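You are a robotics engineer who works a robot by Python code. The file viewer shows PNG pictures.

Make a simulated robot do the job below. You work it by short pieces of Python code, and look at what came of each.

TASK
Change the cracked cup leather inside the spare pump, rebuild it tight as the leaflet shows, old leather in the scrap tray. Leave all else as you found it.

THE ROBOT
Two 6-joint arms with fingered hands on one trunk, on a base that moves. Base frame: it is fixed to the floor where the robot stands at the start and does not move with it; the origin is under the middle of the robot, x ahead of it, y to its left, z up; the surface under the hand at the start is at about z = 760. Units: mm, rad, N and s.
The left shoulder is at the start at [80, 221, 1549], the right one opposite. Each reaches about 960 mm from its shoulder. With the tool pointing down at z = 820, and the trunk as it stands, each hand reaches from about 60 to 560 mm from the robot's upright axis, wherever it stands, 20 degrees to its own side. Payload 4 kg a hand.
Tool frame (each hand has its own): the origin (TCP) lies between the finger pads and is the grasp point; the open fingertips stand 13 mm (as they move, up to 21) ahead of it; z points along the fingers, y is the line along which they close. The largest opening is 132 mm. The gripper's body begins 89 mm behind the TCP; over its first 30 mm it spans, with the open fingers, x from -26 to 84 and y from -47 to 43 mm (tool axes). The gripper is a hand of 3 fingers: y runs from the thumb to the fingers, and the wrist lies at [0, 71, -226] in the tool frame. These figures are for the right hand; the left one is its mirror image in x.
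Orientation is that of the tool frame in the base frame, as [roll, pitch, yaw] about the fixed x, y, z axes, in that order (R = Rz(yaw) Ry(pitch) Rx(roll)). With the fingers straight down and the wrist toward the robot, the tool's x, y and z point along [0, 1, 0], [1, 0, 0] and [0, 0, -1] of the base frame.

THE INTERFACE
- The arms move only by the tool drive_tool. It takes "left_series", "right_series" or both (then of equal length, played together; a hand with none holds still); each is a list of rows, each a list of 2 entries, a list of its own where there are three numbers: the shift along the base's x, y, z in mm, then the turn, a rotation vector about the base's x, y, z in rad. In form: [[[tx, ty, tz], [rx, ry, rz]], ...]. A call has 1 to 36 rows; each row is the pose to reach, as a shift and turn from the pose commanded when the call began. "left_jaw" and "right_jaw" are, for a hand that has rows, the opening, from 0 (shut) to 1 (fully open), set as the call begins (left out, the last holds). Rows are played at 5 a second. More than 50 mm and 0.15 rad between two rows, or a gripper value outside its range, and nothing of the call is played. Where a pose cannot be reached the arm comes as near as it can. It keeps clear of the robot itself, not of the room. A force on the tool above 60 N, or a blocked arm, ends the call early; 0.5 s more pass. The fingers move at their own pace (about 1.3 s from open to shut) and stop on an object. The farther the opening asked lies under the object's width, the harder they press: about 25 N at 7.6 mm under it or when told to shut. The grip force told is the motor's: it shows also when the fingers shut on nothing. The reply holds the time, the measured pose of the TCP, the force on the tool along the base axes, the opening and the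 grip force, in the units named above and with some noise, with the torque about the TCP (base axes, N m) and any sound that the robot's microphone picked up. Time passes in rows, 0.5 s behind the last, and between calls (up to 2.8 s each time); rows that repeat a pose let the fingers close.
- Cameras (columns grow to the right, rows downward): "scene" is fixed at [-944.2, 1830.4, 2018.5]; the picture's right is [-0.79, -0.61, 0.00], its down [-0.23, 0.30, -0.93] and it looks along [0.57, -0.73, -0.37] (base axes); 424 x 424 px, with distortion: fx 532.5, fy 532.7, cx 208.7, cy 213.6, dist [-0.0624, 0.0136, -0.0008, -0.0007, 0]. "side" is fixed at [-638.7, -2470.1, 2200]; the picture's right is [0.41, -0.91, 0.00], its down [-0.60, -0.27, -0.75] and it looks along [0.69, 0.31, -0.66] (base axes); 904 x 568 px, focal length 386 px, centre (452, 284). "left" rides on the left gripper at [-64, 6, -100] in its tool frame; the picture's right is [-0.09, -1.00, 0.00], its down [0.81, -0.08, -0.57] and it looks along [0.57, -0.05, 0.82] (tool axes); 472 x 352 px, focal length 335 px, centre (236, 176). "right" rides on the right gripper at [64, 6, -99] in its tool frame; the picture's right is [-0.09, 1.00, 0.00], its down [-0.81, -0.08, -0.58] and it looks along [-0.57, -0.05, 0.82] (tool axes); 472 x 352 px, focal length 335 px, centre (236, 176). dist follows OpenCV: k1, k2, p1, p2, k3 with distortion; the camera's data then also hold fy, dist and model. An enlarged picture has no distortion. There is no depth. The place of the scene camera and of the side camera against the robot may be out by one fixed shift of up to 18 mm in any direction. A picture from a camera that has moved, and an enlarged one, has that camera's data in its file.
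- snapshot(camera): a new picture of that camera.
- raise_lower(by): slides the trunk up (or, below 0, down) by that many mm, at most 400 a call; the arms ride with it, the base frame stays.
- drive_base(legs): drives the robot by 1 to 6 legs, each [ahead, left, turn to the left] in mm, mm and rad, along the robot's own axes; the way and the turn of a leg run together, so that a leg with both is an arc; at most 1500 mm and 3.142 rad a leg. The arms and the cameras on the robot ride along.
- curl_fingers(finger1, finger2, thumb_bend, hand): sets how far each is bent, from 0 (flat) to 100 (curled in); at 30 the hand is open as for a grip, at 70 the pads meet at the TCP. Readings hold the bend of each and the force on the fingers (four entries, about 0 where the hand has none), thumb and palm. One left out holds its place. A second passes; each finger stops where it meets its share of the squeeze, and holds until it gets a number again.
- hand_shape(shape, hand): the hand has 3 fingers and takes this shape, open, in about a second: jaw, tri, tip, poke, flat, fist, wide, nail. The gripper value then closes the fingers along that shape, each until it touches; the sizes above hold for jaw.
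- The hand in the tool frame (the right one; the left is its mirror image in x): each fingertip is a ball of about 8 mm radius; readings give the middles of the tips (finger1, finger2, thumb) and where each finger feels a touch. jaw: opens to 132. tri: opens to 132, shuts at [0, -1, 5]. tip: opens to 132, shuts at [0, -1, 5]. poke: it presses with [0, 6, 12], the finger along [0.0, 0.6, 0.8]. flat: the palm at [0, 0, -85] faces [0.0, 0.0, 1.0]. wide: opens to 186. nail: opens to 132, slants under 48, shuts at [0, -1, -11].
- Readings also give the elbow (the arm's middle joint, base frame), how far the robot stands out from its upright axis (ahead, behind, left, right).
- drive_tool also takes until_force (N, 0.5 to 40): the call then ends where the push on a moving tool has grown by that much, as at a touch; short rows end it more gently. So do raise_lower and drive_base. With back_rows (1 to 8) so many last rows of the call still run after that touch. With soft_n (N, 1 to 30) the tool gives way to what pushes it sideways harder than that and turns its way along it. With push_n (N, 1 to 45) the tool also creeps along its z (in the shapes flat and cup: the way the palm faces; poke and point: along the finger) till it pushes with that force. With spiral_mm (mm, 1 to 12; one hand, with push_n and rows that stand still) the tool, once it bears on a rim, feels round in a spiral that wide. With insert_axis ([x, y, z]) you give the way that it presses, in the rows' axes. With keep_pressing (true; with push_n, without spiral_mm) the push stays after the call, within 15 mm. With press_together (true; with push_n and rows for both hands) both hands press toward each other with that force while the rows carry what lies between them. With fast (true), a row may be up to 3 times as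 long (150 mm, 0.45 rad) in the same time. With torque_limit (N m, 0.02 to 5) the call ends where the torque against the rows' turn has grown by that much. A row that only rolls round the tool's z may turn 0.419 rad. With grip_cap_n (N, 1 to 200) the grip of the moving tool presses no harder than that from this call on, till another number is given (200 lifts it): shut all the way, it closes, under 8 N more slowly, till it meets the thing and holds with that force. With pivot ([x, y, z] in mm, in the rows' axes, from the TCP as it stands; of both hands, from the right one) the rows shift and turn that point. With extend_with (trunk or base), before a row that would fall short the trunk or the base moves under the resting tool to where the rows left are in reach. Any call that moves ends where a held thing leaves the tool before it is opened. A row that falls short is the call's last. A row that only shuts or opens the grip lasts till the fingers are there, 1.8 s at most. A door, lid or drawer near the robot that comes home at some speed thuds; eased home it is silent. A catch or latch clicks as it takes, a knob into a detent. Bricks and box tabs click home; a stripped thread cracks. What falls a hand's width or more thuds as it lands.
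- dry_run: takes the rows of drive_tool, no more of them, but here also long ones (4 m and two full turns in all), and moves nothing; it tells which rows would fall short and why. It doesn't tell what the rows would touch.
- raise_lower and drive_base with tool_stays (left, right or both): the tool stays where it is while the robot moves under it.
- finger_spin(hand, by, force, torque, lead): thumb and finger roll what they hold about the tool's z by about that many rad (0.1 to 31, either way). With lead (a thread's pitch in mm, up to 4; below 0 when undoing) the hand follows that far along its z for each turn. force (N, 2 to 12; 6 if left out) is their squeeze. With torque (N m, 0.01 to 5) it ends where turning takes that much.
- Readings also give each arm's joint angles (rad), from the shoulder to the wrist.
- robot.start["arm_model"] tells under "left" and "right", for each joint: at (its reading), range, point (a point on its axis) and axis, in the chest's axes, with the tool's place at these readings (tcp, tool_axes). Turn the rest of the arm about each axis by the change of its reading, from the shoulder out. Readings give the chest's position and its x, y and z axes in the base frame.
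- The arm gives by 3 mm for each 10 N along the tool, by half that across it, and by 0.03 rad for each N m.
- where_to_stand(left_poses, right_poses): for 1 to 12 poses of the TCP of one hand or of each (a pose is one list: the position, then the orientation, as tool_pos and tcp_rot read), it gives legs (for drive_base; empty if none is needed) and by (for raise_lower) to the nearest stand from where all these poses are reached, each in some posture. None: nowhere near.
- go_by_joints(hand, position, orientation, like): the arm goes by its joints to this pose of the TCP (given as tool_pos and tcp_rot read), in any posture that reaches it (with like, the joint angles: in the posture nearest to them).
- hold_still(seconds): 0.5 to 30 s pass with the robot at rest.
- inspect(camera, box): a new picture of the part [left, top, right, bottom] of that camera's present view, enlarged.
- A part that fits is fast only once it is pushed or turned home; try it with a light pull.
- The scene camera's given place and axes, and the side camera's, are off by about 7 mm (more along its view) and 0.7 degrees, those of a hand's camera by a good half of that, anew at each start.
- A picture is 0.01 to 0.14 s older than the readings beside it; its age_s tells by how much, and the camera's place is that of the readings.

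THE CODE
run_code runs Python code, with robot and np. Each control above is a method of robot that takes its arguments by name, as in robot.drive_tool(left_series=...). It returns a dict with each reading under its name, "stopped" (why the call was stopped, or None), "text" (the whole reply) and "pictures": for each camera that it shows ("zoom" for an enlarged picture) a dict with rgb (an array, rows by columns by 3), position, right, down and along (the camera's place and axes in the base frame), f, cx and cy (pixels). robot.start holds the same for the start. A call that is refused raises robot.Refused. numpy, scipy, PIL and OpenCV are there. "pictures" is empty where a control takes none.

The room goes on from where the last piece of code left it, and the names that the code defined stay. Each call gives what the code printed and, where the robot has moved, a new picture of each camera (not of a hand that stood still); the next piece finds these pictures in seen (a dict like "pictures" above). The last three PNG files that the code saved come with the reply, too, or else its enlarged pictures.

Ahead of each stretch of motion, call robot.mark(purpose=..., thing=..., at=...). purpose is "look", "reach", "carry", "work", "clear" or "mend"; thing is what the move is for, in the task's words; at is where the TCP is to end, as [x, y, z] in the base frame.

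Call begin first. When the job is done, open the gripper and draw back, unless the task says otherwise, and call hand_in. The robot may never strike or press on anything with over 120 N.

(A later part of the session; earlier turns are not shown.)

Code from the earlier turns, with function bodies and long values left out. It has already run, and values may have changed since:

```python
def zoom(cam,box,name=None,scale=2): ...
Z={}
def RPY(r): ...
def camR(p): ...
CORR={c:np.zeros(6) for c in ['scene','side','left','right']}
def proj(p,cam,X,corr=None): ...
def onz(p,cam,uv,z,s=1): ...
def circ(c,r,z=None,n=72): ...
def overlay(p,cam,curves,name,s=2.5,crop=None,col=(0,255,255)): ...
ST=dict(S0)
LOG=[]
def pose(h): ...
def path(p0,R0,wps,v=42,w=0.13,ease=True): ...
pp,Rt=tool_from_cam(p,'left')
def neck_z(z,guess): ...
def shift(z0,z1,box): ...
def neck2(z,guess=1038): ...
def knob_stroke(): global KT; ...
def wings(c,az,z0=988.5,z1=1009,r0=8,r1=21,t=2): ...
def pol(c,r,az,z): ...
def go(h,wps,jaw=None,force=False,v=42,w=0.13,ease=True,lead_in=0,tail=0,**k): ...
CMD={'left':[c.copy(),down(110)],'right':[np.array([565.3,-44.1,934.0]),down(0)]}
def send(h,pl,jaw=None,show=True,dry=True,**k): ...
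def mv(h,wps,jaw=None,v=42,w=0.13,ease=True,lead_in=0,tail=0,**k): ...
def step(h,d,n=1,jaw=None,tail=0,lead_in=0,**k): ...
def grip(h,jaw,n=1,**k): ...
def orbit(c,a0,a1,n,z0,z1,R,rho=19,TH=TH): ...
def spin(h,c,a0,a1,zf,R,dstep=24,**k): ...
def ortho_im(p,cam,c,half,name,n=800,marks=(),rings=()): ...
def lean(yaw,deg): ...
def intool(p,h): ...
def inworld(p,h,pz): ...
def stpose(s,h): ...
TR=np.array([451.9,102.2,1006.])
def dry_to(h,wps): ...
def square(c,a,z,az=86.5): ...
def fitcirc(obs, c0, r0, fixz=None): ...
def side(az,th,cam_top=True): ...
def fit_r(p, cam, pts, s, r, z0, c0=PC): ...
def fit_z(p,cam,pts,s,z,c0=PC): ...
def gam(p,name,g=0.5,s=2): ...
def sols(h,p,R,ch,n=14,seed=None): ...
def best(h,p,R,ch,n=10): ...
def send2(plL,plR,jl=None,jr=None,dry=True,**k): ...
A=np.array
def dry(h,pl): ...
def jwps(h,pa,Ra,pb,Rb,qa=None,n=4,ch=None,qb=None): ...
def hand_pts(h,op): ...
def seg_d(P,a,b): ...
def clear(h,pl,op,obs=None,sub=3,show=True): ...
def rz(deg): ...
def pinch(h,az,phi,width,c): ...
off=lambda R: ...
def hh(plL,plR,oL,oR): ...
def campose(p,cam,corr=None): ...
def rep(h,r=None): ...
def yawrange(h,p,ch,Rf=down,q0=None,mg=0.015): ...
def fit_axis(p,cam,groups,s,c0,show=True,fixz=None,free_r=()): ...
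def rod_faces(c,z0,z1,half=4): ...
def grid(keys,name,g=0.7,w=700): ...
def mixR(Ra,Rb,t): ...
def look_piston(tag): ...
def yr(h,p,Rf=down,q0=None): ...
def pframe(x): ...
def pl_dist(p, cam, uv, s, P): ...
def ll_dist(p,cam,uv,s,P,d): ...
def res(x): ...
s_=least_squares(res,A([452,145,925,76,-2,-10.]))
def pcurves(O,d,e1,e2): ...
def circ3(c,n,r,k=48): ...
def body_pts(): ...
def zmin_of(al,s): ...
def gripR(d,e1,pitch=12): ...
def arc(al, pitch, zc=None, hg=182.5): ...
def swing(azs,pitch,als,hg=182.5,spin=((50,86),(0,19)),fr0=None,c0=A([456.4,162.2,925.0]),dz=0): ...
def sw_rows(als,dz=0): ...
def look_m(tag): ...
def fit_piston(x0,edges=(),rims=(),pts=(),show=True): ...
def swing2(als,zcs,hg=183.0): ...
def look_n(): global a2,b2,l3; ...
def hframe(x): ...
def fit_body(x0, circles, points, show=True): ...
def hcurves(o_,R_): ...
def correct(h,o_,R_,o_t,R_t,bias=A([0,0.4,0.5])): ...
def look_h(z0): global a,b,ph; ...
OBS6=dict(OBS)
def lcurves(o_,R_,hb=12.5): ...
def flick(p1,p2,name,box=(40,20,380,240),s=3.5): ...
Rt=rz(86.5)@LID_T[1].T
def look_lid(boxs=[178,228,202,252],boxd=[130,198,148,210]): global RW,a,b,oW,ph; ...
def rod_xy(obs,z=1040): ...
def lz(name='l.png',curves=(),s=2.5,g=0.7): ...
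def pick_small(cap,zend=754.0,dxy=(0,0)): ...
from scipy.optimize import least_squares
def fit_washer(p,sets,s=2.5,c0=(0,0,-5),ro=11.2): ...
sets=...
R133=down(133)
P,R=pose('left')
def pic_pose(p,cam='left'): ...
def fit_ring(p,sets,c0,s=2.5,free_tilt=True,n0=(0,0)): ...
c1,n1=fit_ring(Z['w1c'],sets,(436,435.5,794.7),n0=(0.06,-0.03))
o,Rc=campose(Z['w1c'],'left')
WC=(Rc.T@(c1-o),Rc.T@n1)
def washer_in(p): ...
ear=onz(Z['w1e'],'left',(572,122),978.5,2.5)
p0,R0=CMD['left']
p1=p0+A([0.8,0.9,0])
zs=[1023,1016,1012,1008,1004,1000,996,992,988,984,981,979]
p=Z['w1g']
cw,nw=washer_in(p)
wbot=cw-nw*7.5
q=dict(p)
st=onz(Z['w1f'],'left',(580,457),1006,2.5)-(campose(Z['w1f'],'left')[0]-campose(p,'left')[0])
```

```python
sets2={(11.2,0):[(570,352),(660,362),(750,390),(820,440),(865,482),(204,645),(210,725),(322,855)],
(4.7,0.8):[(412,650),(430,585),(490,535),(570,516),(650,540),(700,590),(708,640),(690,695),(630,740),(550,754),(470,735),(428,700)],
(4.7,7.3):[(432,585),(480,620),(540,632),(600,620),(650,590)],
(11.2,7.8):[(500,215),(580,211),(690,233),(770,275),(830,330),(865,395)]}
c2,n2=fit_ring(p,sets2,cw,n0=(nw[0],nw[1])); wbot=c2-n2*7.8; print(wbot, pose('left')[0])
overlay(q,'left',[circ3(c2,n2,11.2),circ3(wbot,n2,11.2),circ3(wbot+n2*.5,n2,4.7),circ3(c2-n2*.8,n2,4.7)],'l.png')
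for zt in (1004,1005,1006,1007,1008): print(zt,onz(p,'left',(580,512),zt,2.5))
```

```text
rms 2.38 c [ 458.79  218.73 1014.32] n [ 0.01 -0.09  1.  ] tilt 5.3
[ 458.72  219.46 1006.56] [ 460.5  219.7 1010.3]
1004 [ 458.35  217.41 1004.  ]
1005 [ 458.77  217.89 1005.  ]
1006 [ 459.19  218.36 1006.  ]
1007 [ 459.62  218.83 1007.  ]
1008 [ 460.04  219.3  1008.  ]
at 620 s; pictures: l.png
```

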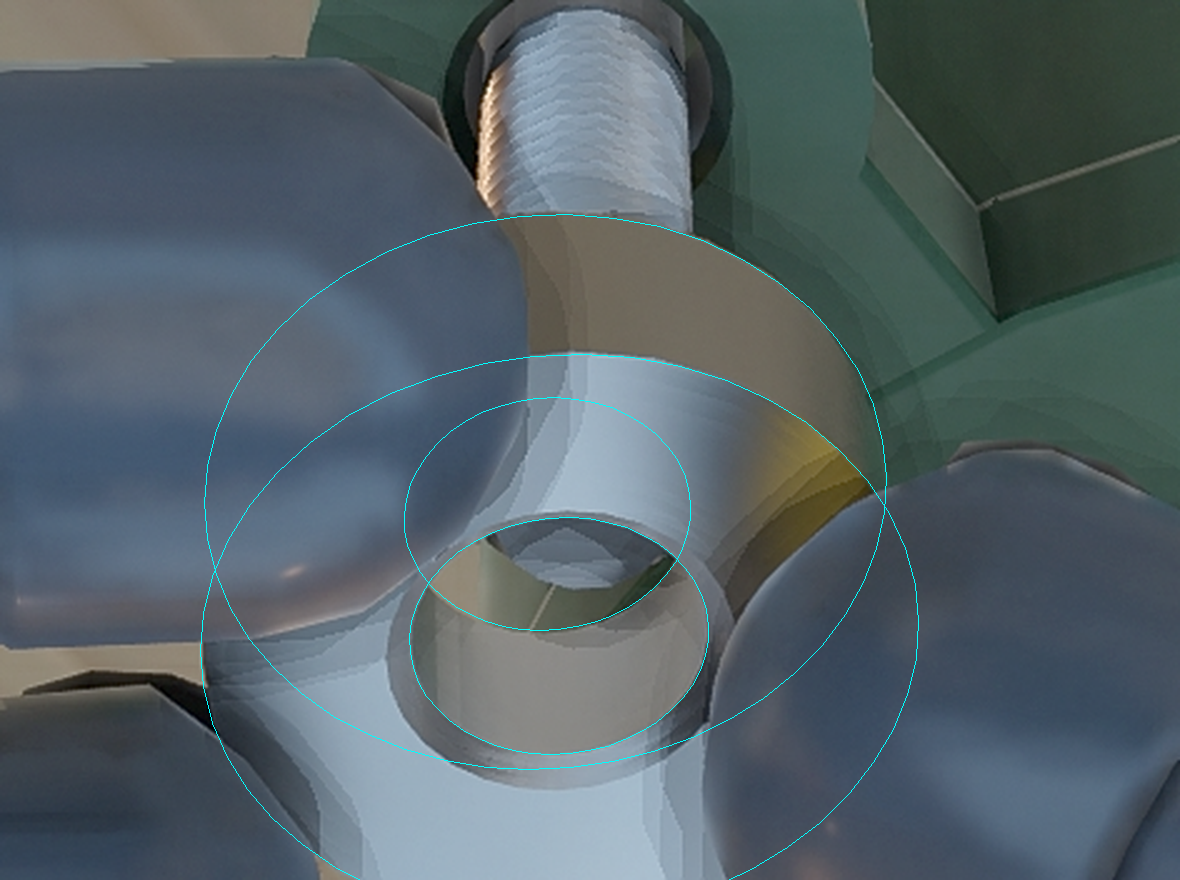

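```python
p0,R0=CMD['left']; p1=p0+A([0.9,-0.8,0])
zs=[1009,1006,1003,1000,996,992,988,984,981,979]
r=send('left',[(A([p1[0],p1[1],z]),R0) for z in zs],until_force=3.5); rep('left')
Z['w1h']=zoom('left',[175,105,305,215]); gam(Z['w1h'],'l.png',0.7,2.5)
```

```text
t=623.0 p=[460.9 218.9 982.3] cmd=[461.25 219.79 981.88] yaw=133.0 dR=[0.35 0.01 0.01] F=[-0.2, 1.4, -0.4] Fm=None T=[0.02, -0.02, -0.03] w=9.5 ff=[1.9, 4.3, 0.0, 0.1, 5.1, 0.0] STOP stopped in row 10 (left hand): the force on the tool changed by as muc 
{'bend': [74.0, 71.0, 54.0], 'finger forces': [1.9, 4.3, 0.0, 0.1, 5.1, 0.0], 'fingertips': [[-11.4, 10.3, -11.4], [11.8, 13.4, -11.0], [-0.4, -13.1, -13.1]], 'touch': [[-7.0, 5.4, -4.2], [7.2, 8.2, -3.2], [1.6, -10.7, -3.8]], 'gripper_force': 6.7}
at 623 s; pictures: scene, left, side, l.png
```

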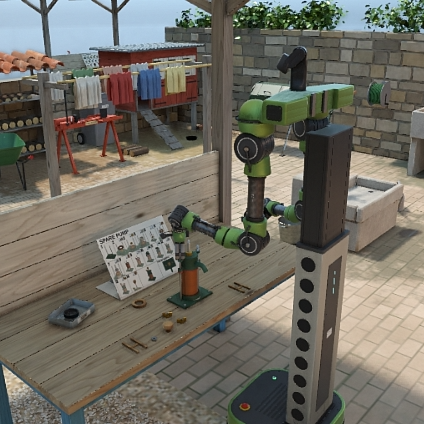

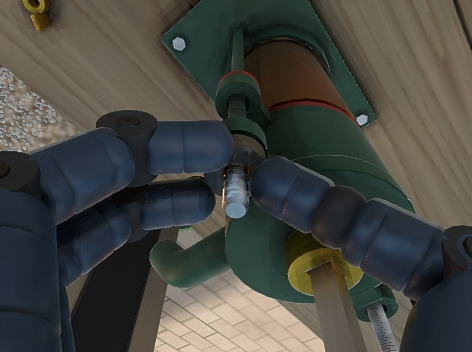

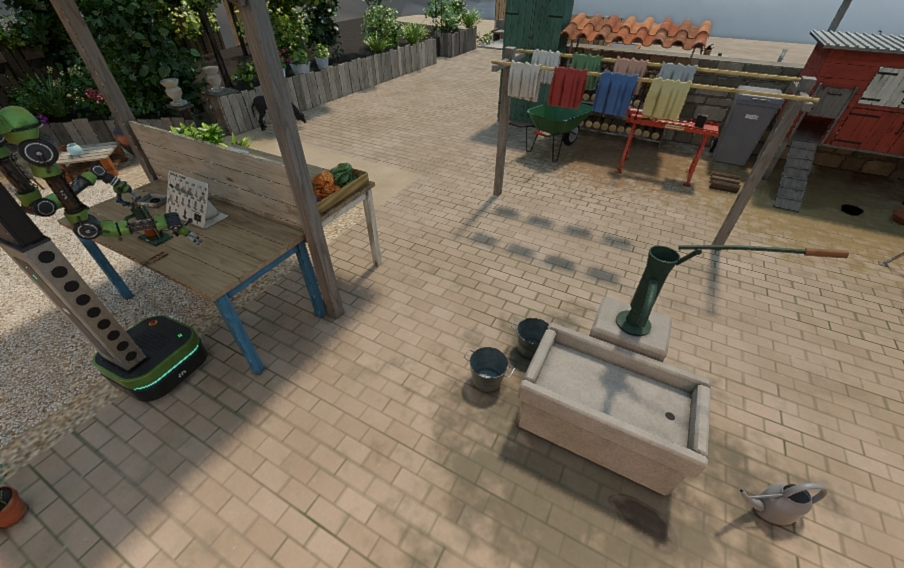

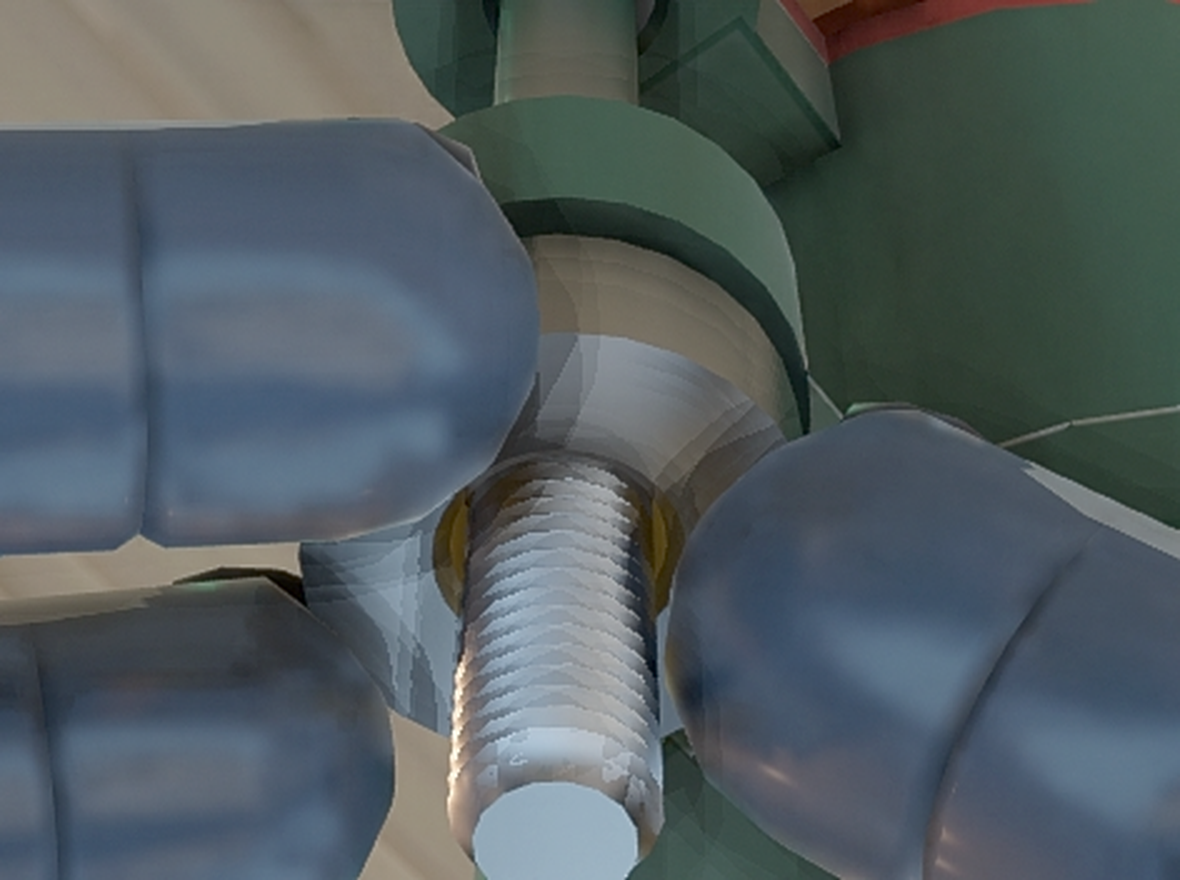

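```python
robot.mark(purpose='clear',thing='washer',at=[461,221,1025])
r=grip('left',29,n=2)
assert ST['left_grip_width']>24 and max(ST['left_finger forces'])<1.0, 'not released'
Z['w1i']=zoom('left',[175,105,305,215])
W2=A([352,514,0.]); t2=W2-R133@A([0,1.5,0]); t2[2]=800
robot.mark(purpose='reach',thing='second washer',at=[t2[0],t2[1],758])
p0=CMD['left'][0]
wps=[((p0[0],p0[1]+0.5,1012),R133),((459,245,1032),R133),((440,340,990),R133),((380,478,870),R133),(t2,R133)]
pl=path(*CMD['left'],wps,v=40); print(len(pl),dry('left',pl)); 
for a,b in pl: print(a)
gam(Z['w1i'],'l.png',0.7,2)
```

```text
t=624.3 p=[460.8 218.9 982.5] cmd=[461.25 219.79 981.88] yaw=133.0 dR=[0.35 0.01 0.01] F=[0.4, 0.0, 0.2] Fm=[0.21, 0.05, -0.06] T=[-0.04, 0.0, -0.01] w=29.1 ff=[0.1, 0.0, 0.0, 0.0, 0.0, 0.0]  
14 ok
[461.25 219.83 991.2 ]
[ 461.04  223.01 1018.5 ]
[ 457.65  255.54 1031.01]
[ 451.72  290.06 1018.59]
[ 444.66  322.02 1000.78]
[436.17 353.11 982.04]
[425.97 382.88 962.07]
[414.57 411.   940.43]
[402.39 437.28 916.98]
[389.8  461.34 891.46]
[377.19 482.41 863.44]
[365.   499.38 832.59]
[356.02 509.79 808.26]
[353.02 512.9  800.  ]
at 624 s; pictures: scene, left, side, l.png
```

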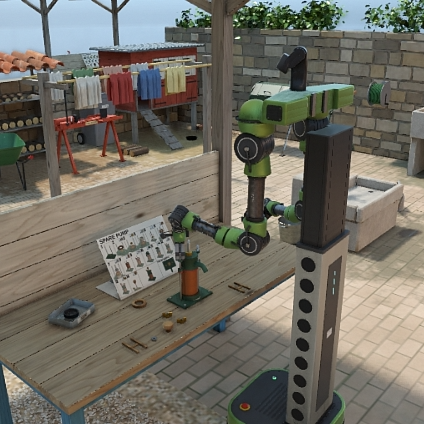

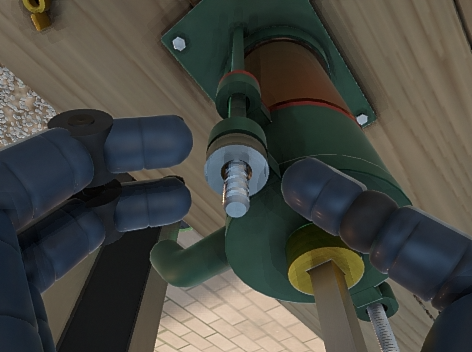

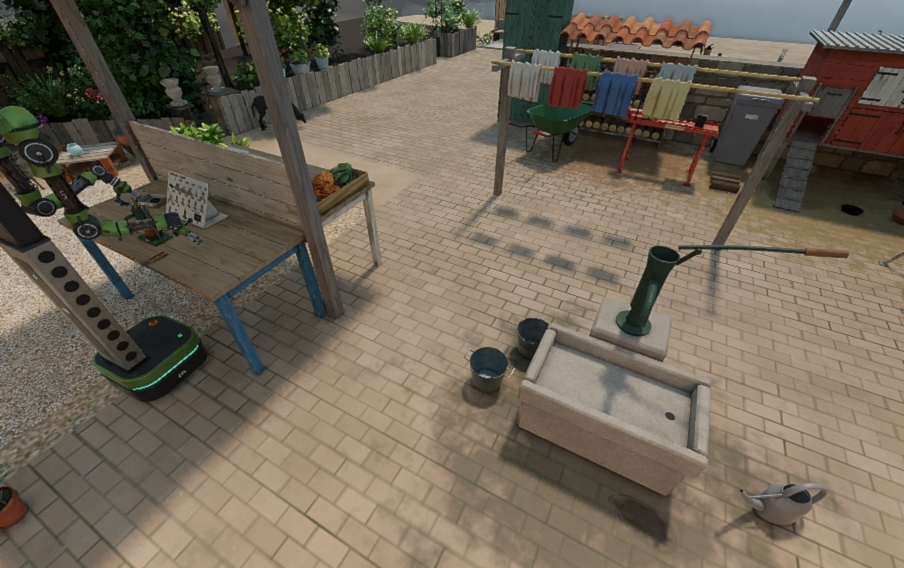

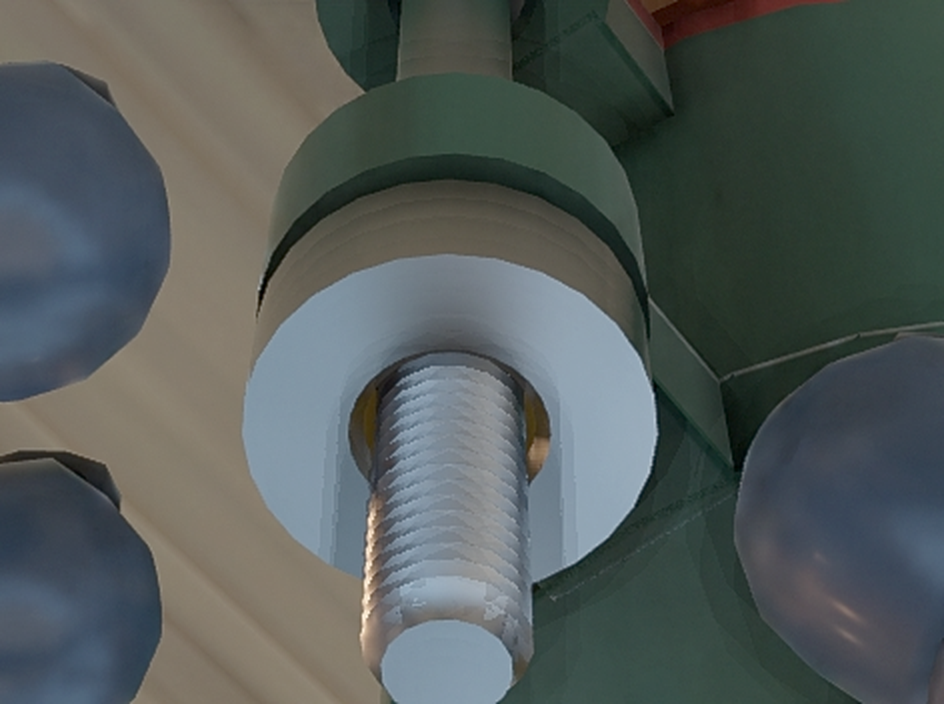

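```python
wps=[((p0[0],p0[1]+0.3,1014),R133),((459,245,1034),R133),((440,340,990),R133),((380,478,870),R133),(t2+A([0,0,-10]),R133)]
r=mv('left',wps,v=40,tail=1)
Z['w2a']=zoom('left',[170,70,310,200]); p=Z['w2a']
q=dict(p); q['rgb']=np.clip((q['rgb']/255.)**.6*255,0,255).astype(np.uint8)
overlay(q,'left',[circ(W2,11.2,767),circ(W2,4.8,767)],'l.png')
```

```text
t=627.6 p=[354.5 512.  789.8] cmd=[353.02 512.9  790.  ] yaw=132.9 dR=[ 0.26 -0.07 -0.11] F=[-0.6, -0.4, -0.4] Fm=None T=[-0.01, -0.01, -0.03] w=29.4 ff=[0.1, 0.0, 0.0, 0.0, 0.0, 0.0]
at 628 s; pictures: scene, left, side, l.png
```

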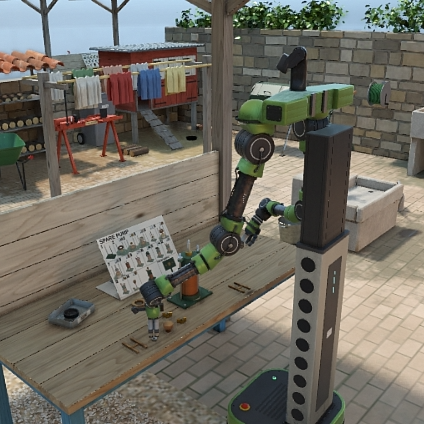

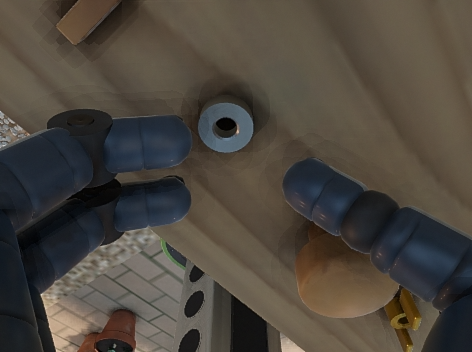

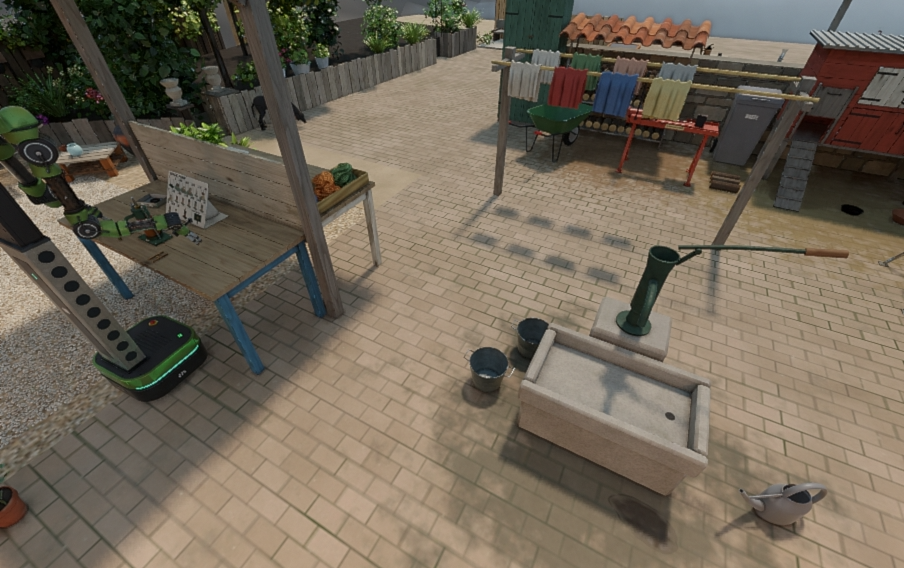

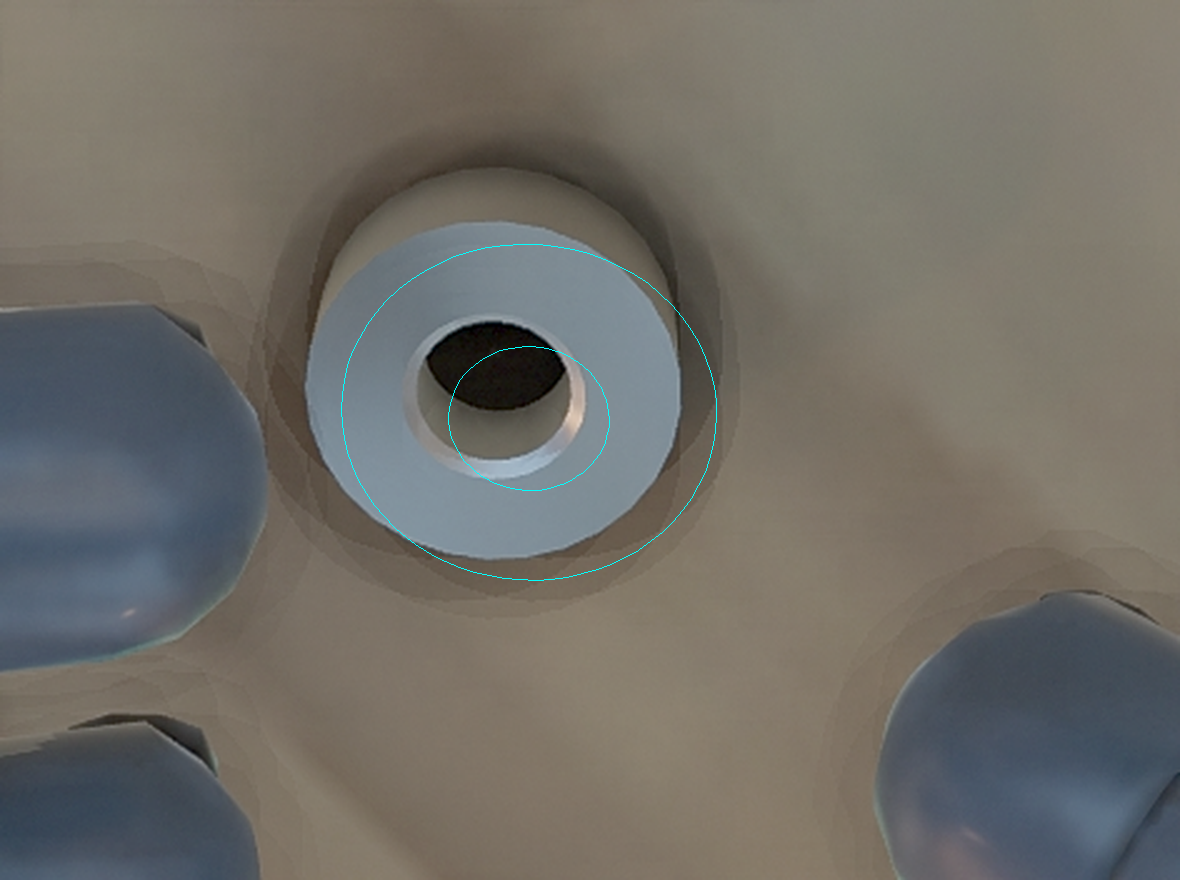

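```python
pp=r['pictures']['left']; P,R=pose('left')
CT=(R.T@(A(pp['position'])-P), R.T@camR(pp)); print(CT)
def toolpose(p):
    Rt=camR(p)@CT[1].T; return A(p['position'])-Rt@CT[0],Rt
Pt,Rt=toolpose(p); print(Pt,P)
c3,n3=fit_ring(p,{(11.2,0):[(494,221),(307,385),(681,392),(500,558),(360,505),(625,510),(370,260),(620,265)],(11.2,7.8):[(495,167),(400,192),(600,197)]},onz(p,'left',(494,396),767,2.5),free_tilt=False)
print(onz(p,'left',(494,396),767,2.5), 'tool', Rt.T@(c3-Pt), Rt.T@(onz(p,'left',(494,396),767,2.5)-Pt))
# washer 1 as held, in the tool frame, and the open hand round the seated washer
for k in ('w1c',):
    a,b=toolpose(Z[k]); print(b.T@(c1-a))
a,b=toolpose(Z['w1i']); s_=onz(Z['w1i'],'left',(450,425),986.3,2); print(s_,a,b.T@(s_-a))
```

```text
Traceback (most recent call last):
  File "code236", line 1, in <module>
    pp=r['pictures']['left']; P,R=pose('left')
       ~~~~~~~~~~~~~^^^^^^^^
KeyError: 'left'
at 628 s; pictures: none, as the robot has not moved
```

```python
acc=[]
for i in range(6):
    rr=robot.snapshot(camera='left'); pp=rr['pictures']['left']
    if i==0: print([k for k in rr if k not in('pictures','text')][:12])
    acc.append((A(pp['position']),camR(pp)))
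print(A([a for a,b in acc])); 
pp=robot.start['pictures']['left']; P=A(robot.start['left_tool_pos']); R=RPY(robot.start['left_tcp_rot'])
CT=(R.T@(A(pp['position'])-P), R.T@camR(pp)); print(CT); print(CORR['left'])
pp=seen['left'] if 'left' in seen else pp
P,R=pose('left'); print(R.T@(A(pp['position'])-P))
```

```text
['stopped', 'taken']
[[397.3 560.2 888.1]
 [397.3 560.2 888.1]
 [397.3 560.2 888.1]
 [397.3 560.2 888.1]
 [397.3 560.2 888.1]
 [397.3 560.2 888.1]]
(array([-64.79,   5.79, -99.56]), array([[-0.09,  0.81,  0.57],
       [-1.  , -0.08, -0.05],
       [ 0.  , -0.58,  0.82]]))
[ 0.51  1.12  0.93 -0.   -0.01 -0.  ]
[-64.56   6.44 -98.03]
at 628 s; pictures: none, as the robot has not moved
```

```python
CT=(A([-64.5,5.9,-99.7]),CT[1])
def toolpose(p):
    Rt=camR(p)@CT[1].T; return A(p['position'])-Rt@CT[0],Rt
p=Z['w2a']; Pt,Rt=toolpose(p); print(Pt,pose('left')[0],CMD['left'][0])
c3,n3=fit_ring(p,{(11.2,0):[(494,221),(307,385),(681,392),(500,558),(360,505),(625,510),(370,260),(620,265)],(11.2,7.8):[(495,167),(400,192),(600,197)]},onz(p,'left',(494,396),767,2.5),free_tilt=False)
print(onz(p,'left',(494,396),767,2.5), 'tool', Rt.T@(c3-Pt), Rt.T@(onz(p,'left',(494,396),767,2.5)-Pt))
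a,b=toolpose(Z['w1c']); print('w1 held',b.T@(c1-a))
a,b=toolpose(Z['w1i']); s_=onz(Z['w1i'],'left',(450,425),986.3,2); print(s_,a,b.T@(s_-a))
a,b=toolpose(Z['w1a']); s_=onz(Z['w1a'],'left',(527,673),767,2.5); print('w1 bench',s_,a,b.T@(s_-a))
```

```text
[354.12 512.48 788.13] [354.5 512.  789.8] [353.02 512.9  790.  ]
rms 1.05 c [351.19 516.26 766.17] n [0. 0. 1.] tilt 0.0
[351.52 516.56 767.  ] tool [-0.35  4.68 21.98] [-0.79  4.68 21.15]
w1 held [ 2.58 -0.26 -5.74]
[458.88 216.63 986.3 ] [460.77 218.67 982.87] [ 2.76 -0.18 -3.44]
w1 bench [435.91 437.29 767.  ] [438.53 438.19 757.73] [ 2.48  1.16 -9.28]
at 628 s; pictures: none, as the robot has not moved
```

```python
p0=CMD['left'][0]; t=p0+A([-1.8,2.7,0]); 
r=mv('left',[((t[0],t[1],778),R133),((t[0],t[1],765),R133)],v=12,tail=1)
Z['w2b']=zoom('left',[170,100,310,215]); p=Z['w2b']
q=dict(p); q['rgb']=np.clip((q['rgb']/255.)**.6*255,0,255).astype(np.uint8)
Pt,Rt=toolpose(p); cc=Pt+Rt@A([0,1.5,0]); print(Pt,cc)
overlay(q,'left',[circ(cc,11.2,766.5),circ(cc,4.8,766.5)],'l.png')
```

```text
t=628.9 p=[351.9 515.1 763.6] cmd=[351.22 515.6  765.  ] yaw=133.0 dR=[0.35 0.01 0.01] F=[-0.3, 0.1, 0.8] Fm=None T=[-0.01, -0.01, 0.0] w=29.4 ff=[0.0, 0.0, 0.1, 0.0, 0.1, 0.0]  
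[352.97 515.14 762.79] [351.95 516.24 762.8 ]
at 629 s; pictures: scene, left, side, l.png
```

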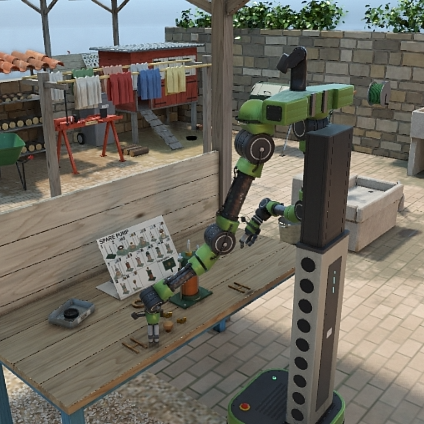

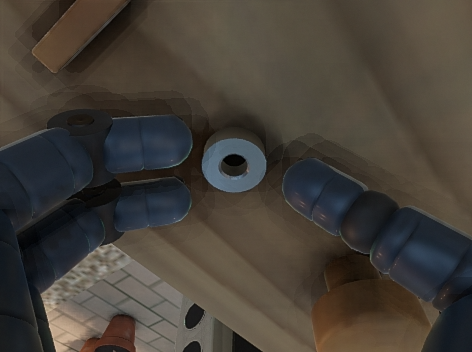

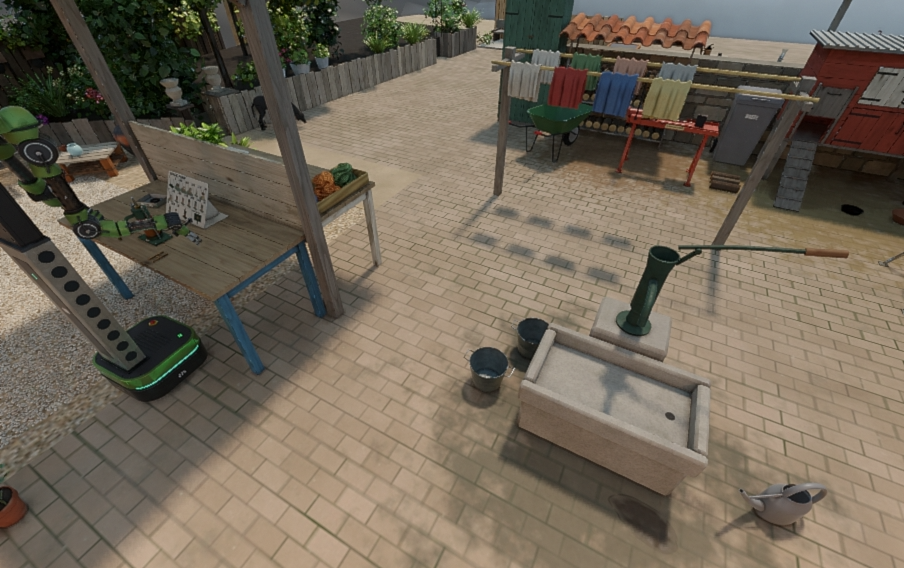

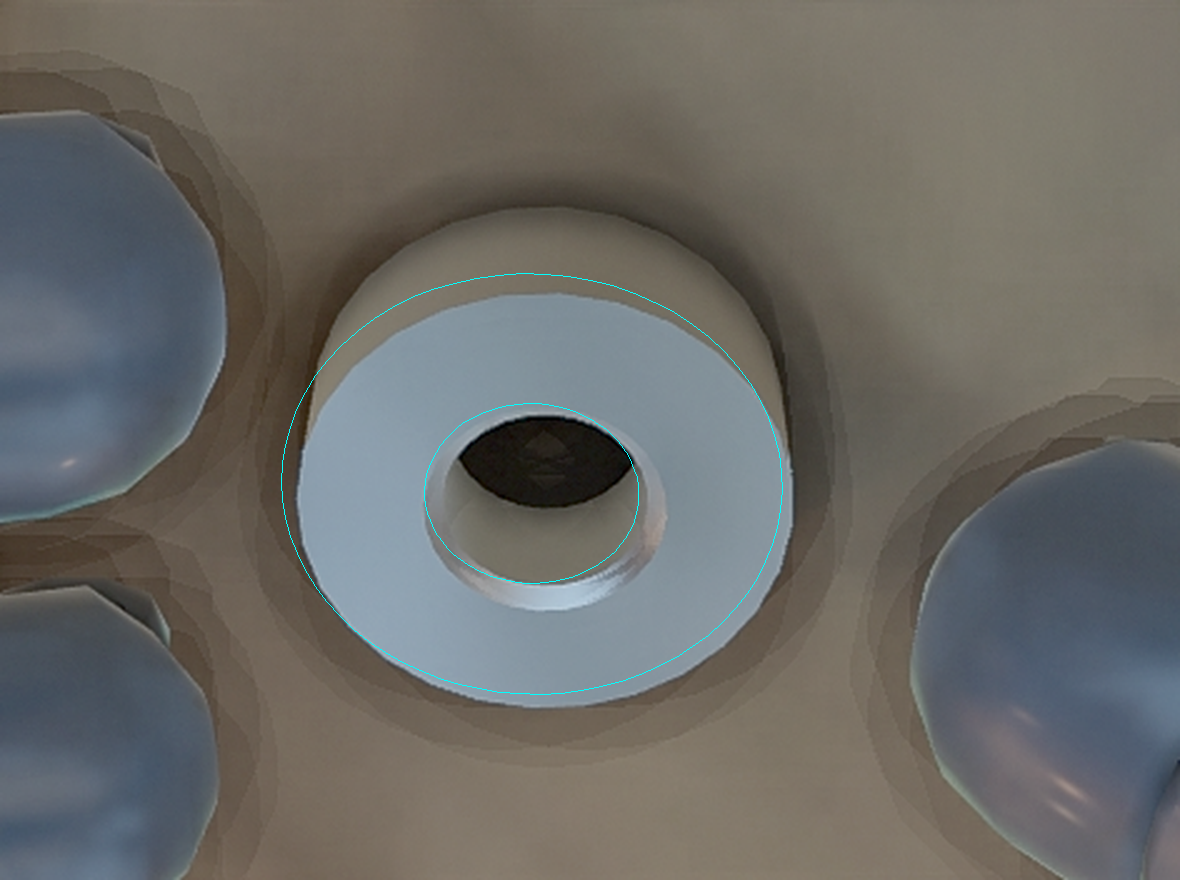

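```python
r=pick_small(7,zend=754.0,dxy=(-0.1,-0.7))
assert 8<ST['left_grip_width']<17 and ST['left_finger forces'][4]>3
robot.mark(purpose='carry',thing='second washer',at=[452,103,980])
r=step('left',(0,0,32),n=4); rep('left')
Z['w2c']=zoom('left',[200,130,275,210]); gam(Z['w2c'],'l.png',0.7,2.5)
```

```text
t=630.2 p=[353.1 515.1 759.7] cmd=[351.25 514.88 758.88] yaw=133.0 dR=[0.35 0.01 0.01] F=[0.2, -0.3, 1.2] Fm=None T=[-0.01, 0.01, -0.01] w=29.6 ff=[0.0, 0.1, 0.0, 0.0, 0.4, 0.0] STOP stopped in row 3 (left hand): the force on the tool changed by as much 
t=632.6 p=[351.6 515.  757.3] cmd=[351.58 514.42 757.21] yaw=133.0 dR=[ 0.63  0.04 -0.05] F=[-1.1, 0.5, 2.7] Fm=[-0.62, -0.14, 2.99] T=[0.02, 0.03, 0.04] w=13.6 ff=[4.4, 3.8, 0.1, 0.0, 6.2, 0.0]  
[[-12.1, 15.0, -11.6], [12.2, 13.1, -10.8], [0.1, -15.0, -13.7]] [[-7.5, 9.6, -4.3], [6.9, 9.1, -4.7], [-0.2, -9.3, -10.7]]
t=634.0 p=[350.5 513.2 790.8] cmd=[351.58 514.42 789.21] yaw=133.1 dR=[0.35 0.01 0.06] F=[-0.6, 0.3, 0.4] Fm=None T=[0.0, 0.02, -0.03] w=13.4 ff=[3.7, 2.6, 0.0, 0.1, 5.0, 0.0]  
{'bend': [71.0, 72.0, 52.0], 'finger forces': [3.7, 2.6, 0.0, 0.1, 5.0, 0.0], 'fingertips': [[-12.8, 14.8, -10.9], [12.2, 13.1, -10.8], [0.1, -15.0, -13.7]], 'touch': [[-7.0, 9.4, -5.0], [7.3, 9.5, -5.4], [0.1, -7.8, -10.1]], 'gripper_force': 6.7}
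at 634 s; pictures: scene, left, side, l.png
```

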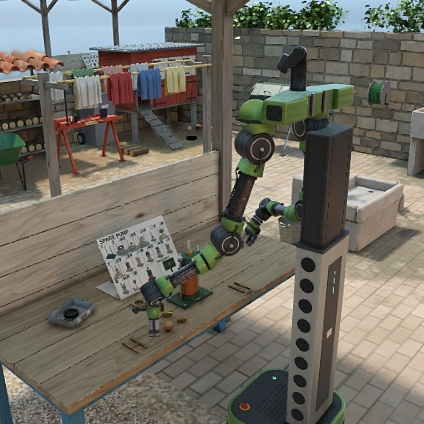

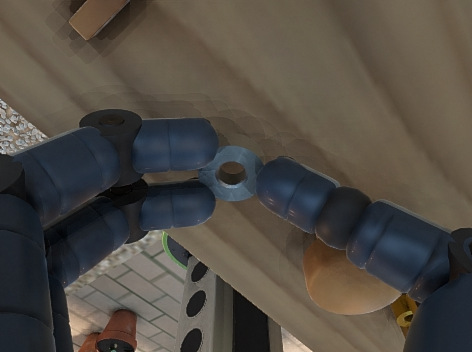

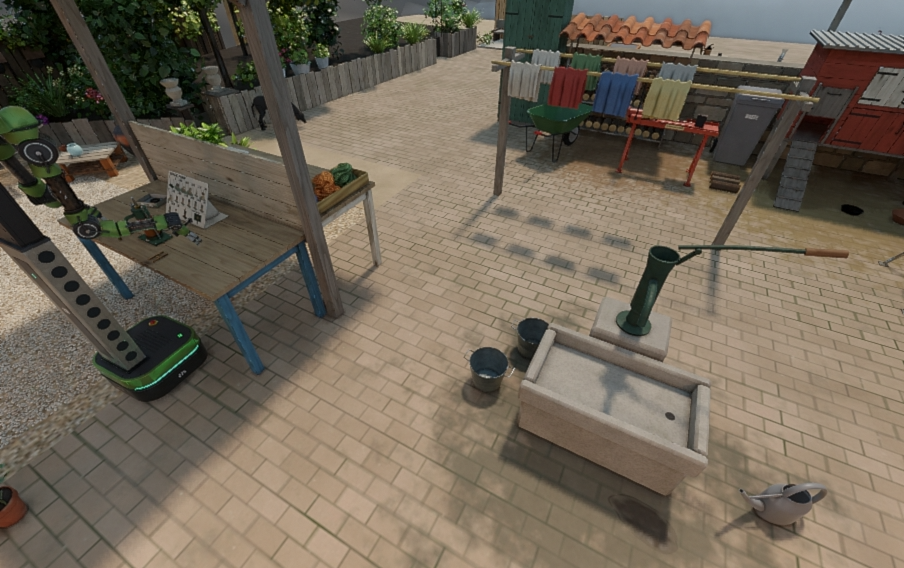

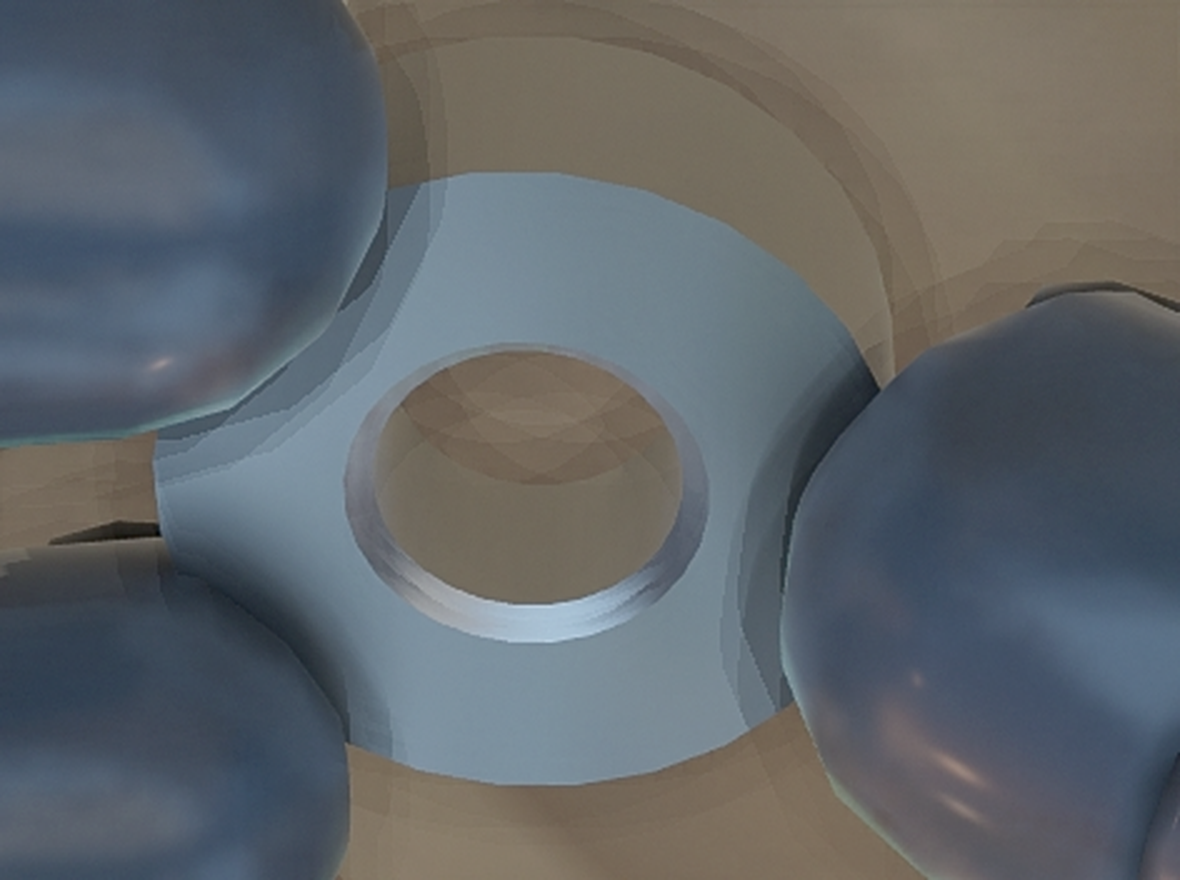

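```python
p=Z['w2c']; Pt,Rt=toolpose(p)
sets3={(11.2,0):[(390,190),(470,173),(560,173),(650,190),(730,225),(795,272),(845,330),(878,390),(154,455),(160,520),(172,560),(350,742),(420,770),(500,784),(580,784),(660,770),(735,742),(795,705)],
(4.7,0.8):[(376,480),(400,405),(450,367),(525,350),(600,365),(660,410),(683,480),(665,540),(610,588),(535,605),(460,590),(400,545)],
(4.7,7.3):[(402,408),(440,455),(490,478),(540,484),(600,472),(640,450)],
(11.2,7.8):[(500,37),(580,38),(670,57),(750,95),(810,145),(860,210),(888,290)]}
c4,n4=fit_ring(p,sets3,Pt+Rt@A([1,1,-9])); o,Rc=campose(p,'left'); WC=(Rc.T@(c4-o),Rc.T@n4)
wb=Rt.T@(c4-n4*7.8-Pt); print('bottom in tool',wb)
# use the first washer's result: stud = washer centre when seated
tgt=A([TR[0],TR[1],0])-R133@wb+A([1.3,0.6,0]); tgt[2]=1029; print(tgt)
wps=[((362,497,850),R133),((430,360,1000),R133),((478,220,1068),R133),((470,135,1066),R133),((tgt[0]+1,tgt[1]+2,1042),R133),(tgt,R133)]
pl=path(*CMD['left'],wps,v=36); print(len(pl),dry('left',pl)); clear('left',pl,14,OBS6)
for a,b in pl: print(a)
```

```text
rms 2.36 c [348.28 514.36 799.07] n [-0.03  0.01  1.  ] tilt 1.7
bottom in tool [-0.05  1.36 -2.01]
[ 454.09  101.77 1029.  ]
19 ok
{'TL': (44.5, 13), 'TR': (12.7, 18), 'rod': (-1.9, 15), 'spout': (71.9, 18), 'spout2': (96.4, 18), 'head': (44.7, 18)} zmin 781.6
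[352.68 512.75 797.65]
[356.45 506.6  822.63]
[363.16 494.97 854.56]
[372.2  478.7  883.78]
[382.7  459.14 910.4 ]
[394.01 437.29 934.83]
[405.7  413.75 957.44]
[417.44 388.82 978.49]
[428.9  362.64 998.14]
[ 440.79  336.09 1017.01]
[ 453.4   309.37 1035.16]
[ 465.29  281.13 1051.36]
[ 474.59  250.12 1063.61]
[ 477.98  216.1  1068.  ]
[ 476.15  181.48 1067.64]
[ 472.06  147.06 1066.62]
[ 462.23  116.05 1057.63]
[ 454.56  102.7  1037.6 ]
[ 454.09  101.77 1029.  ]
at 634 s; pictures: scene, side
```

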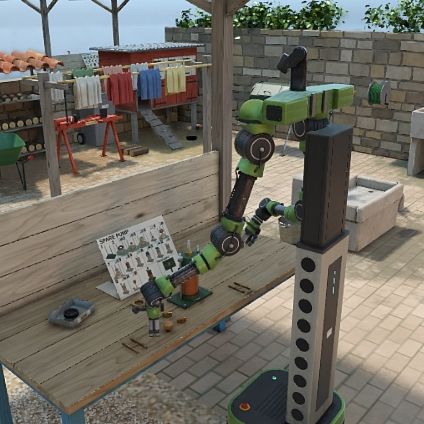

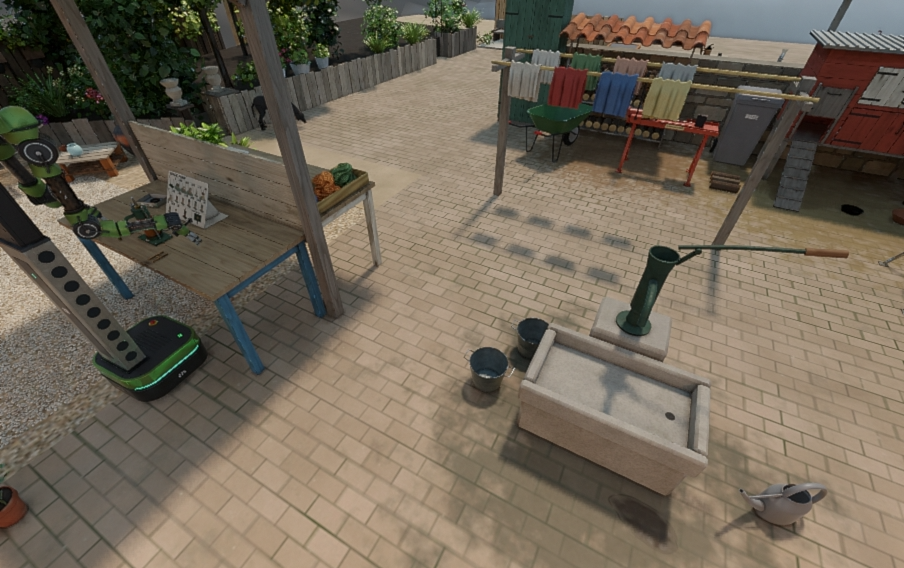

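```python
tgt=A([453.0,101.3,1027])
wps=[((362,497,850),R133),((425,360,1005),R133),((455,220,1081),R133),((452,135,1080),R133),((tgt[0],tgt[1]+2,1048),R133),(tgt,R133)]
pl=path(*CMD['left'],wps,v=36); res=clear('left',pl,14,OBS6)
assert res['rod'][0]>8
r=mv('left',wps,v=36,tail=1); rep('left')
def look_stud(key,S,box=[185,85,295,205],extra=()):
    Z[key]=p=zoom('left',box); q=dict(p); q['rgb']=np.clip((q['rgb']/255.)**.7*255,0,255).astype(np.uint8)
    cw,nw=washer_in(p); print('held',cw,'tool',toolpose(p)[0])
    overlay(q,'left',[circ3(cw,nw,11.2),circ(S,3,1006),circ(S,4,1004),circ(S,4,990),circ(S,5.7,978.5),*extra],'l.png'); return p
p=look_stud('w2d',TR)
```

```text
{'TL': (55.3, 12), 'TR': (11.1, 18), 'rod': (9.6, 16), 'spout': (70.2, 18), 'spout2': (94.5, 18), 'head': (43.1, 18)} zmin 781.8
t=638.3 p=[ 453.8  100.2 1026.7] cmd=[ 453.   101.3 1027. ] yaw=133.0 dR=[0.51 0.09 0.01] F=[1.0, 0.4, 0.1] Fm=None T=[-0.01, 0.04, -0.03] w=12.3 ff=[3.6, 3.0, 0.0, 0.0, 5.1, 0.1]  
{'bend': [72.0, 72.0, 53.0], 'finger forces': [3.6, 3.0, 0.0, 0.0, 5.1, 0.1], 'fingertips': [[-11.8, 14.3, -11.3], [12.2, 13.1, -10.8], [0.0, -15.1, -12.3]], 'touch': [[-6.6, 8.7, -4.1], [6.5, 7.3, -4.2], [0.0, -8.7, -8.6]], 'gripper_force': 7.3}
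held [ 454.25  100.18 1033.87] tool [ 455.36   99.1  1024.06]
at 638 s; pictures: scene, left, side, l.png
```

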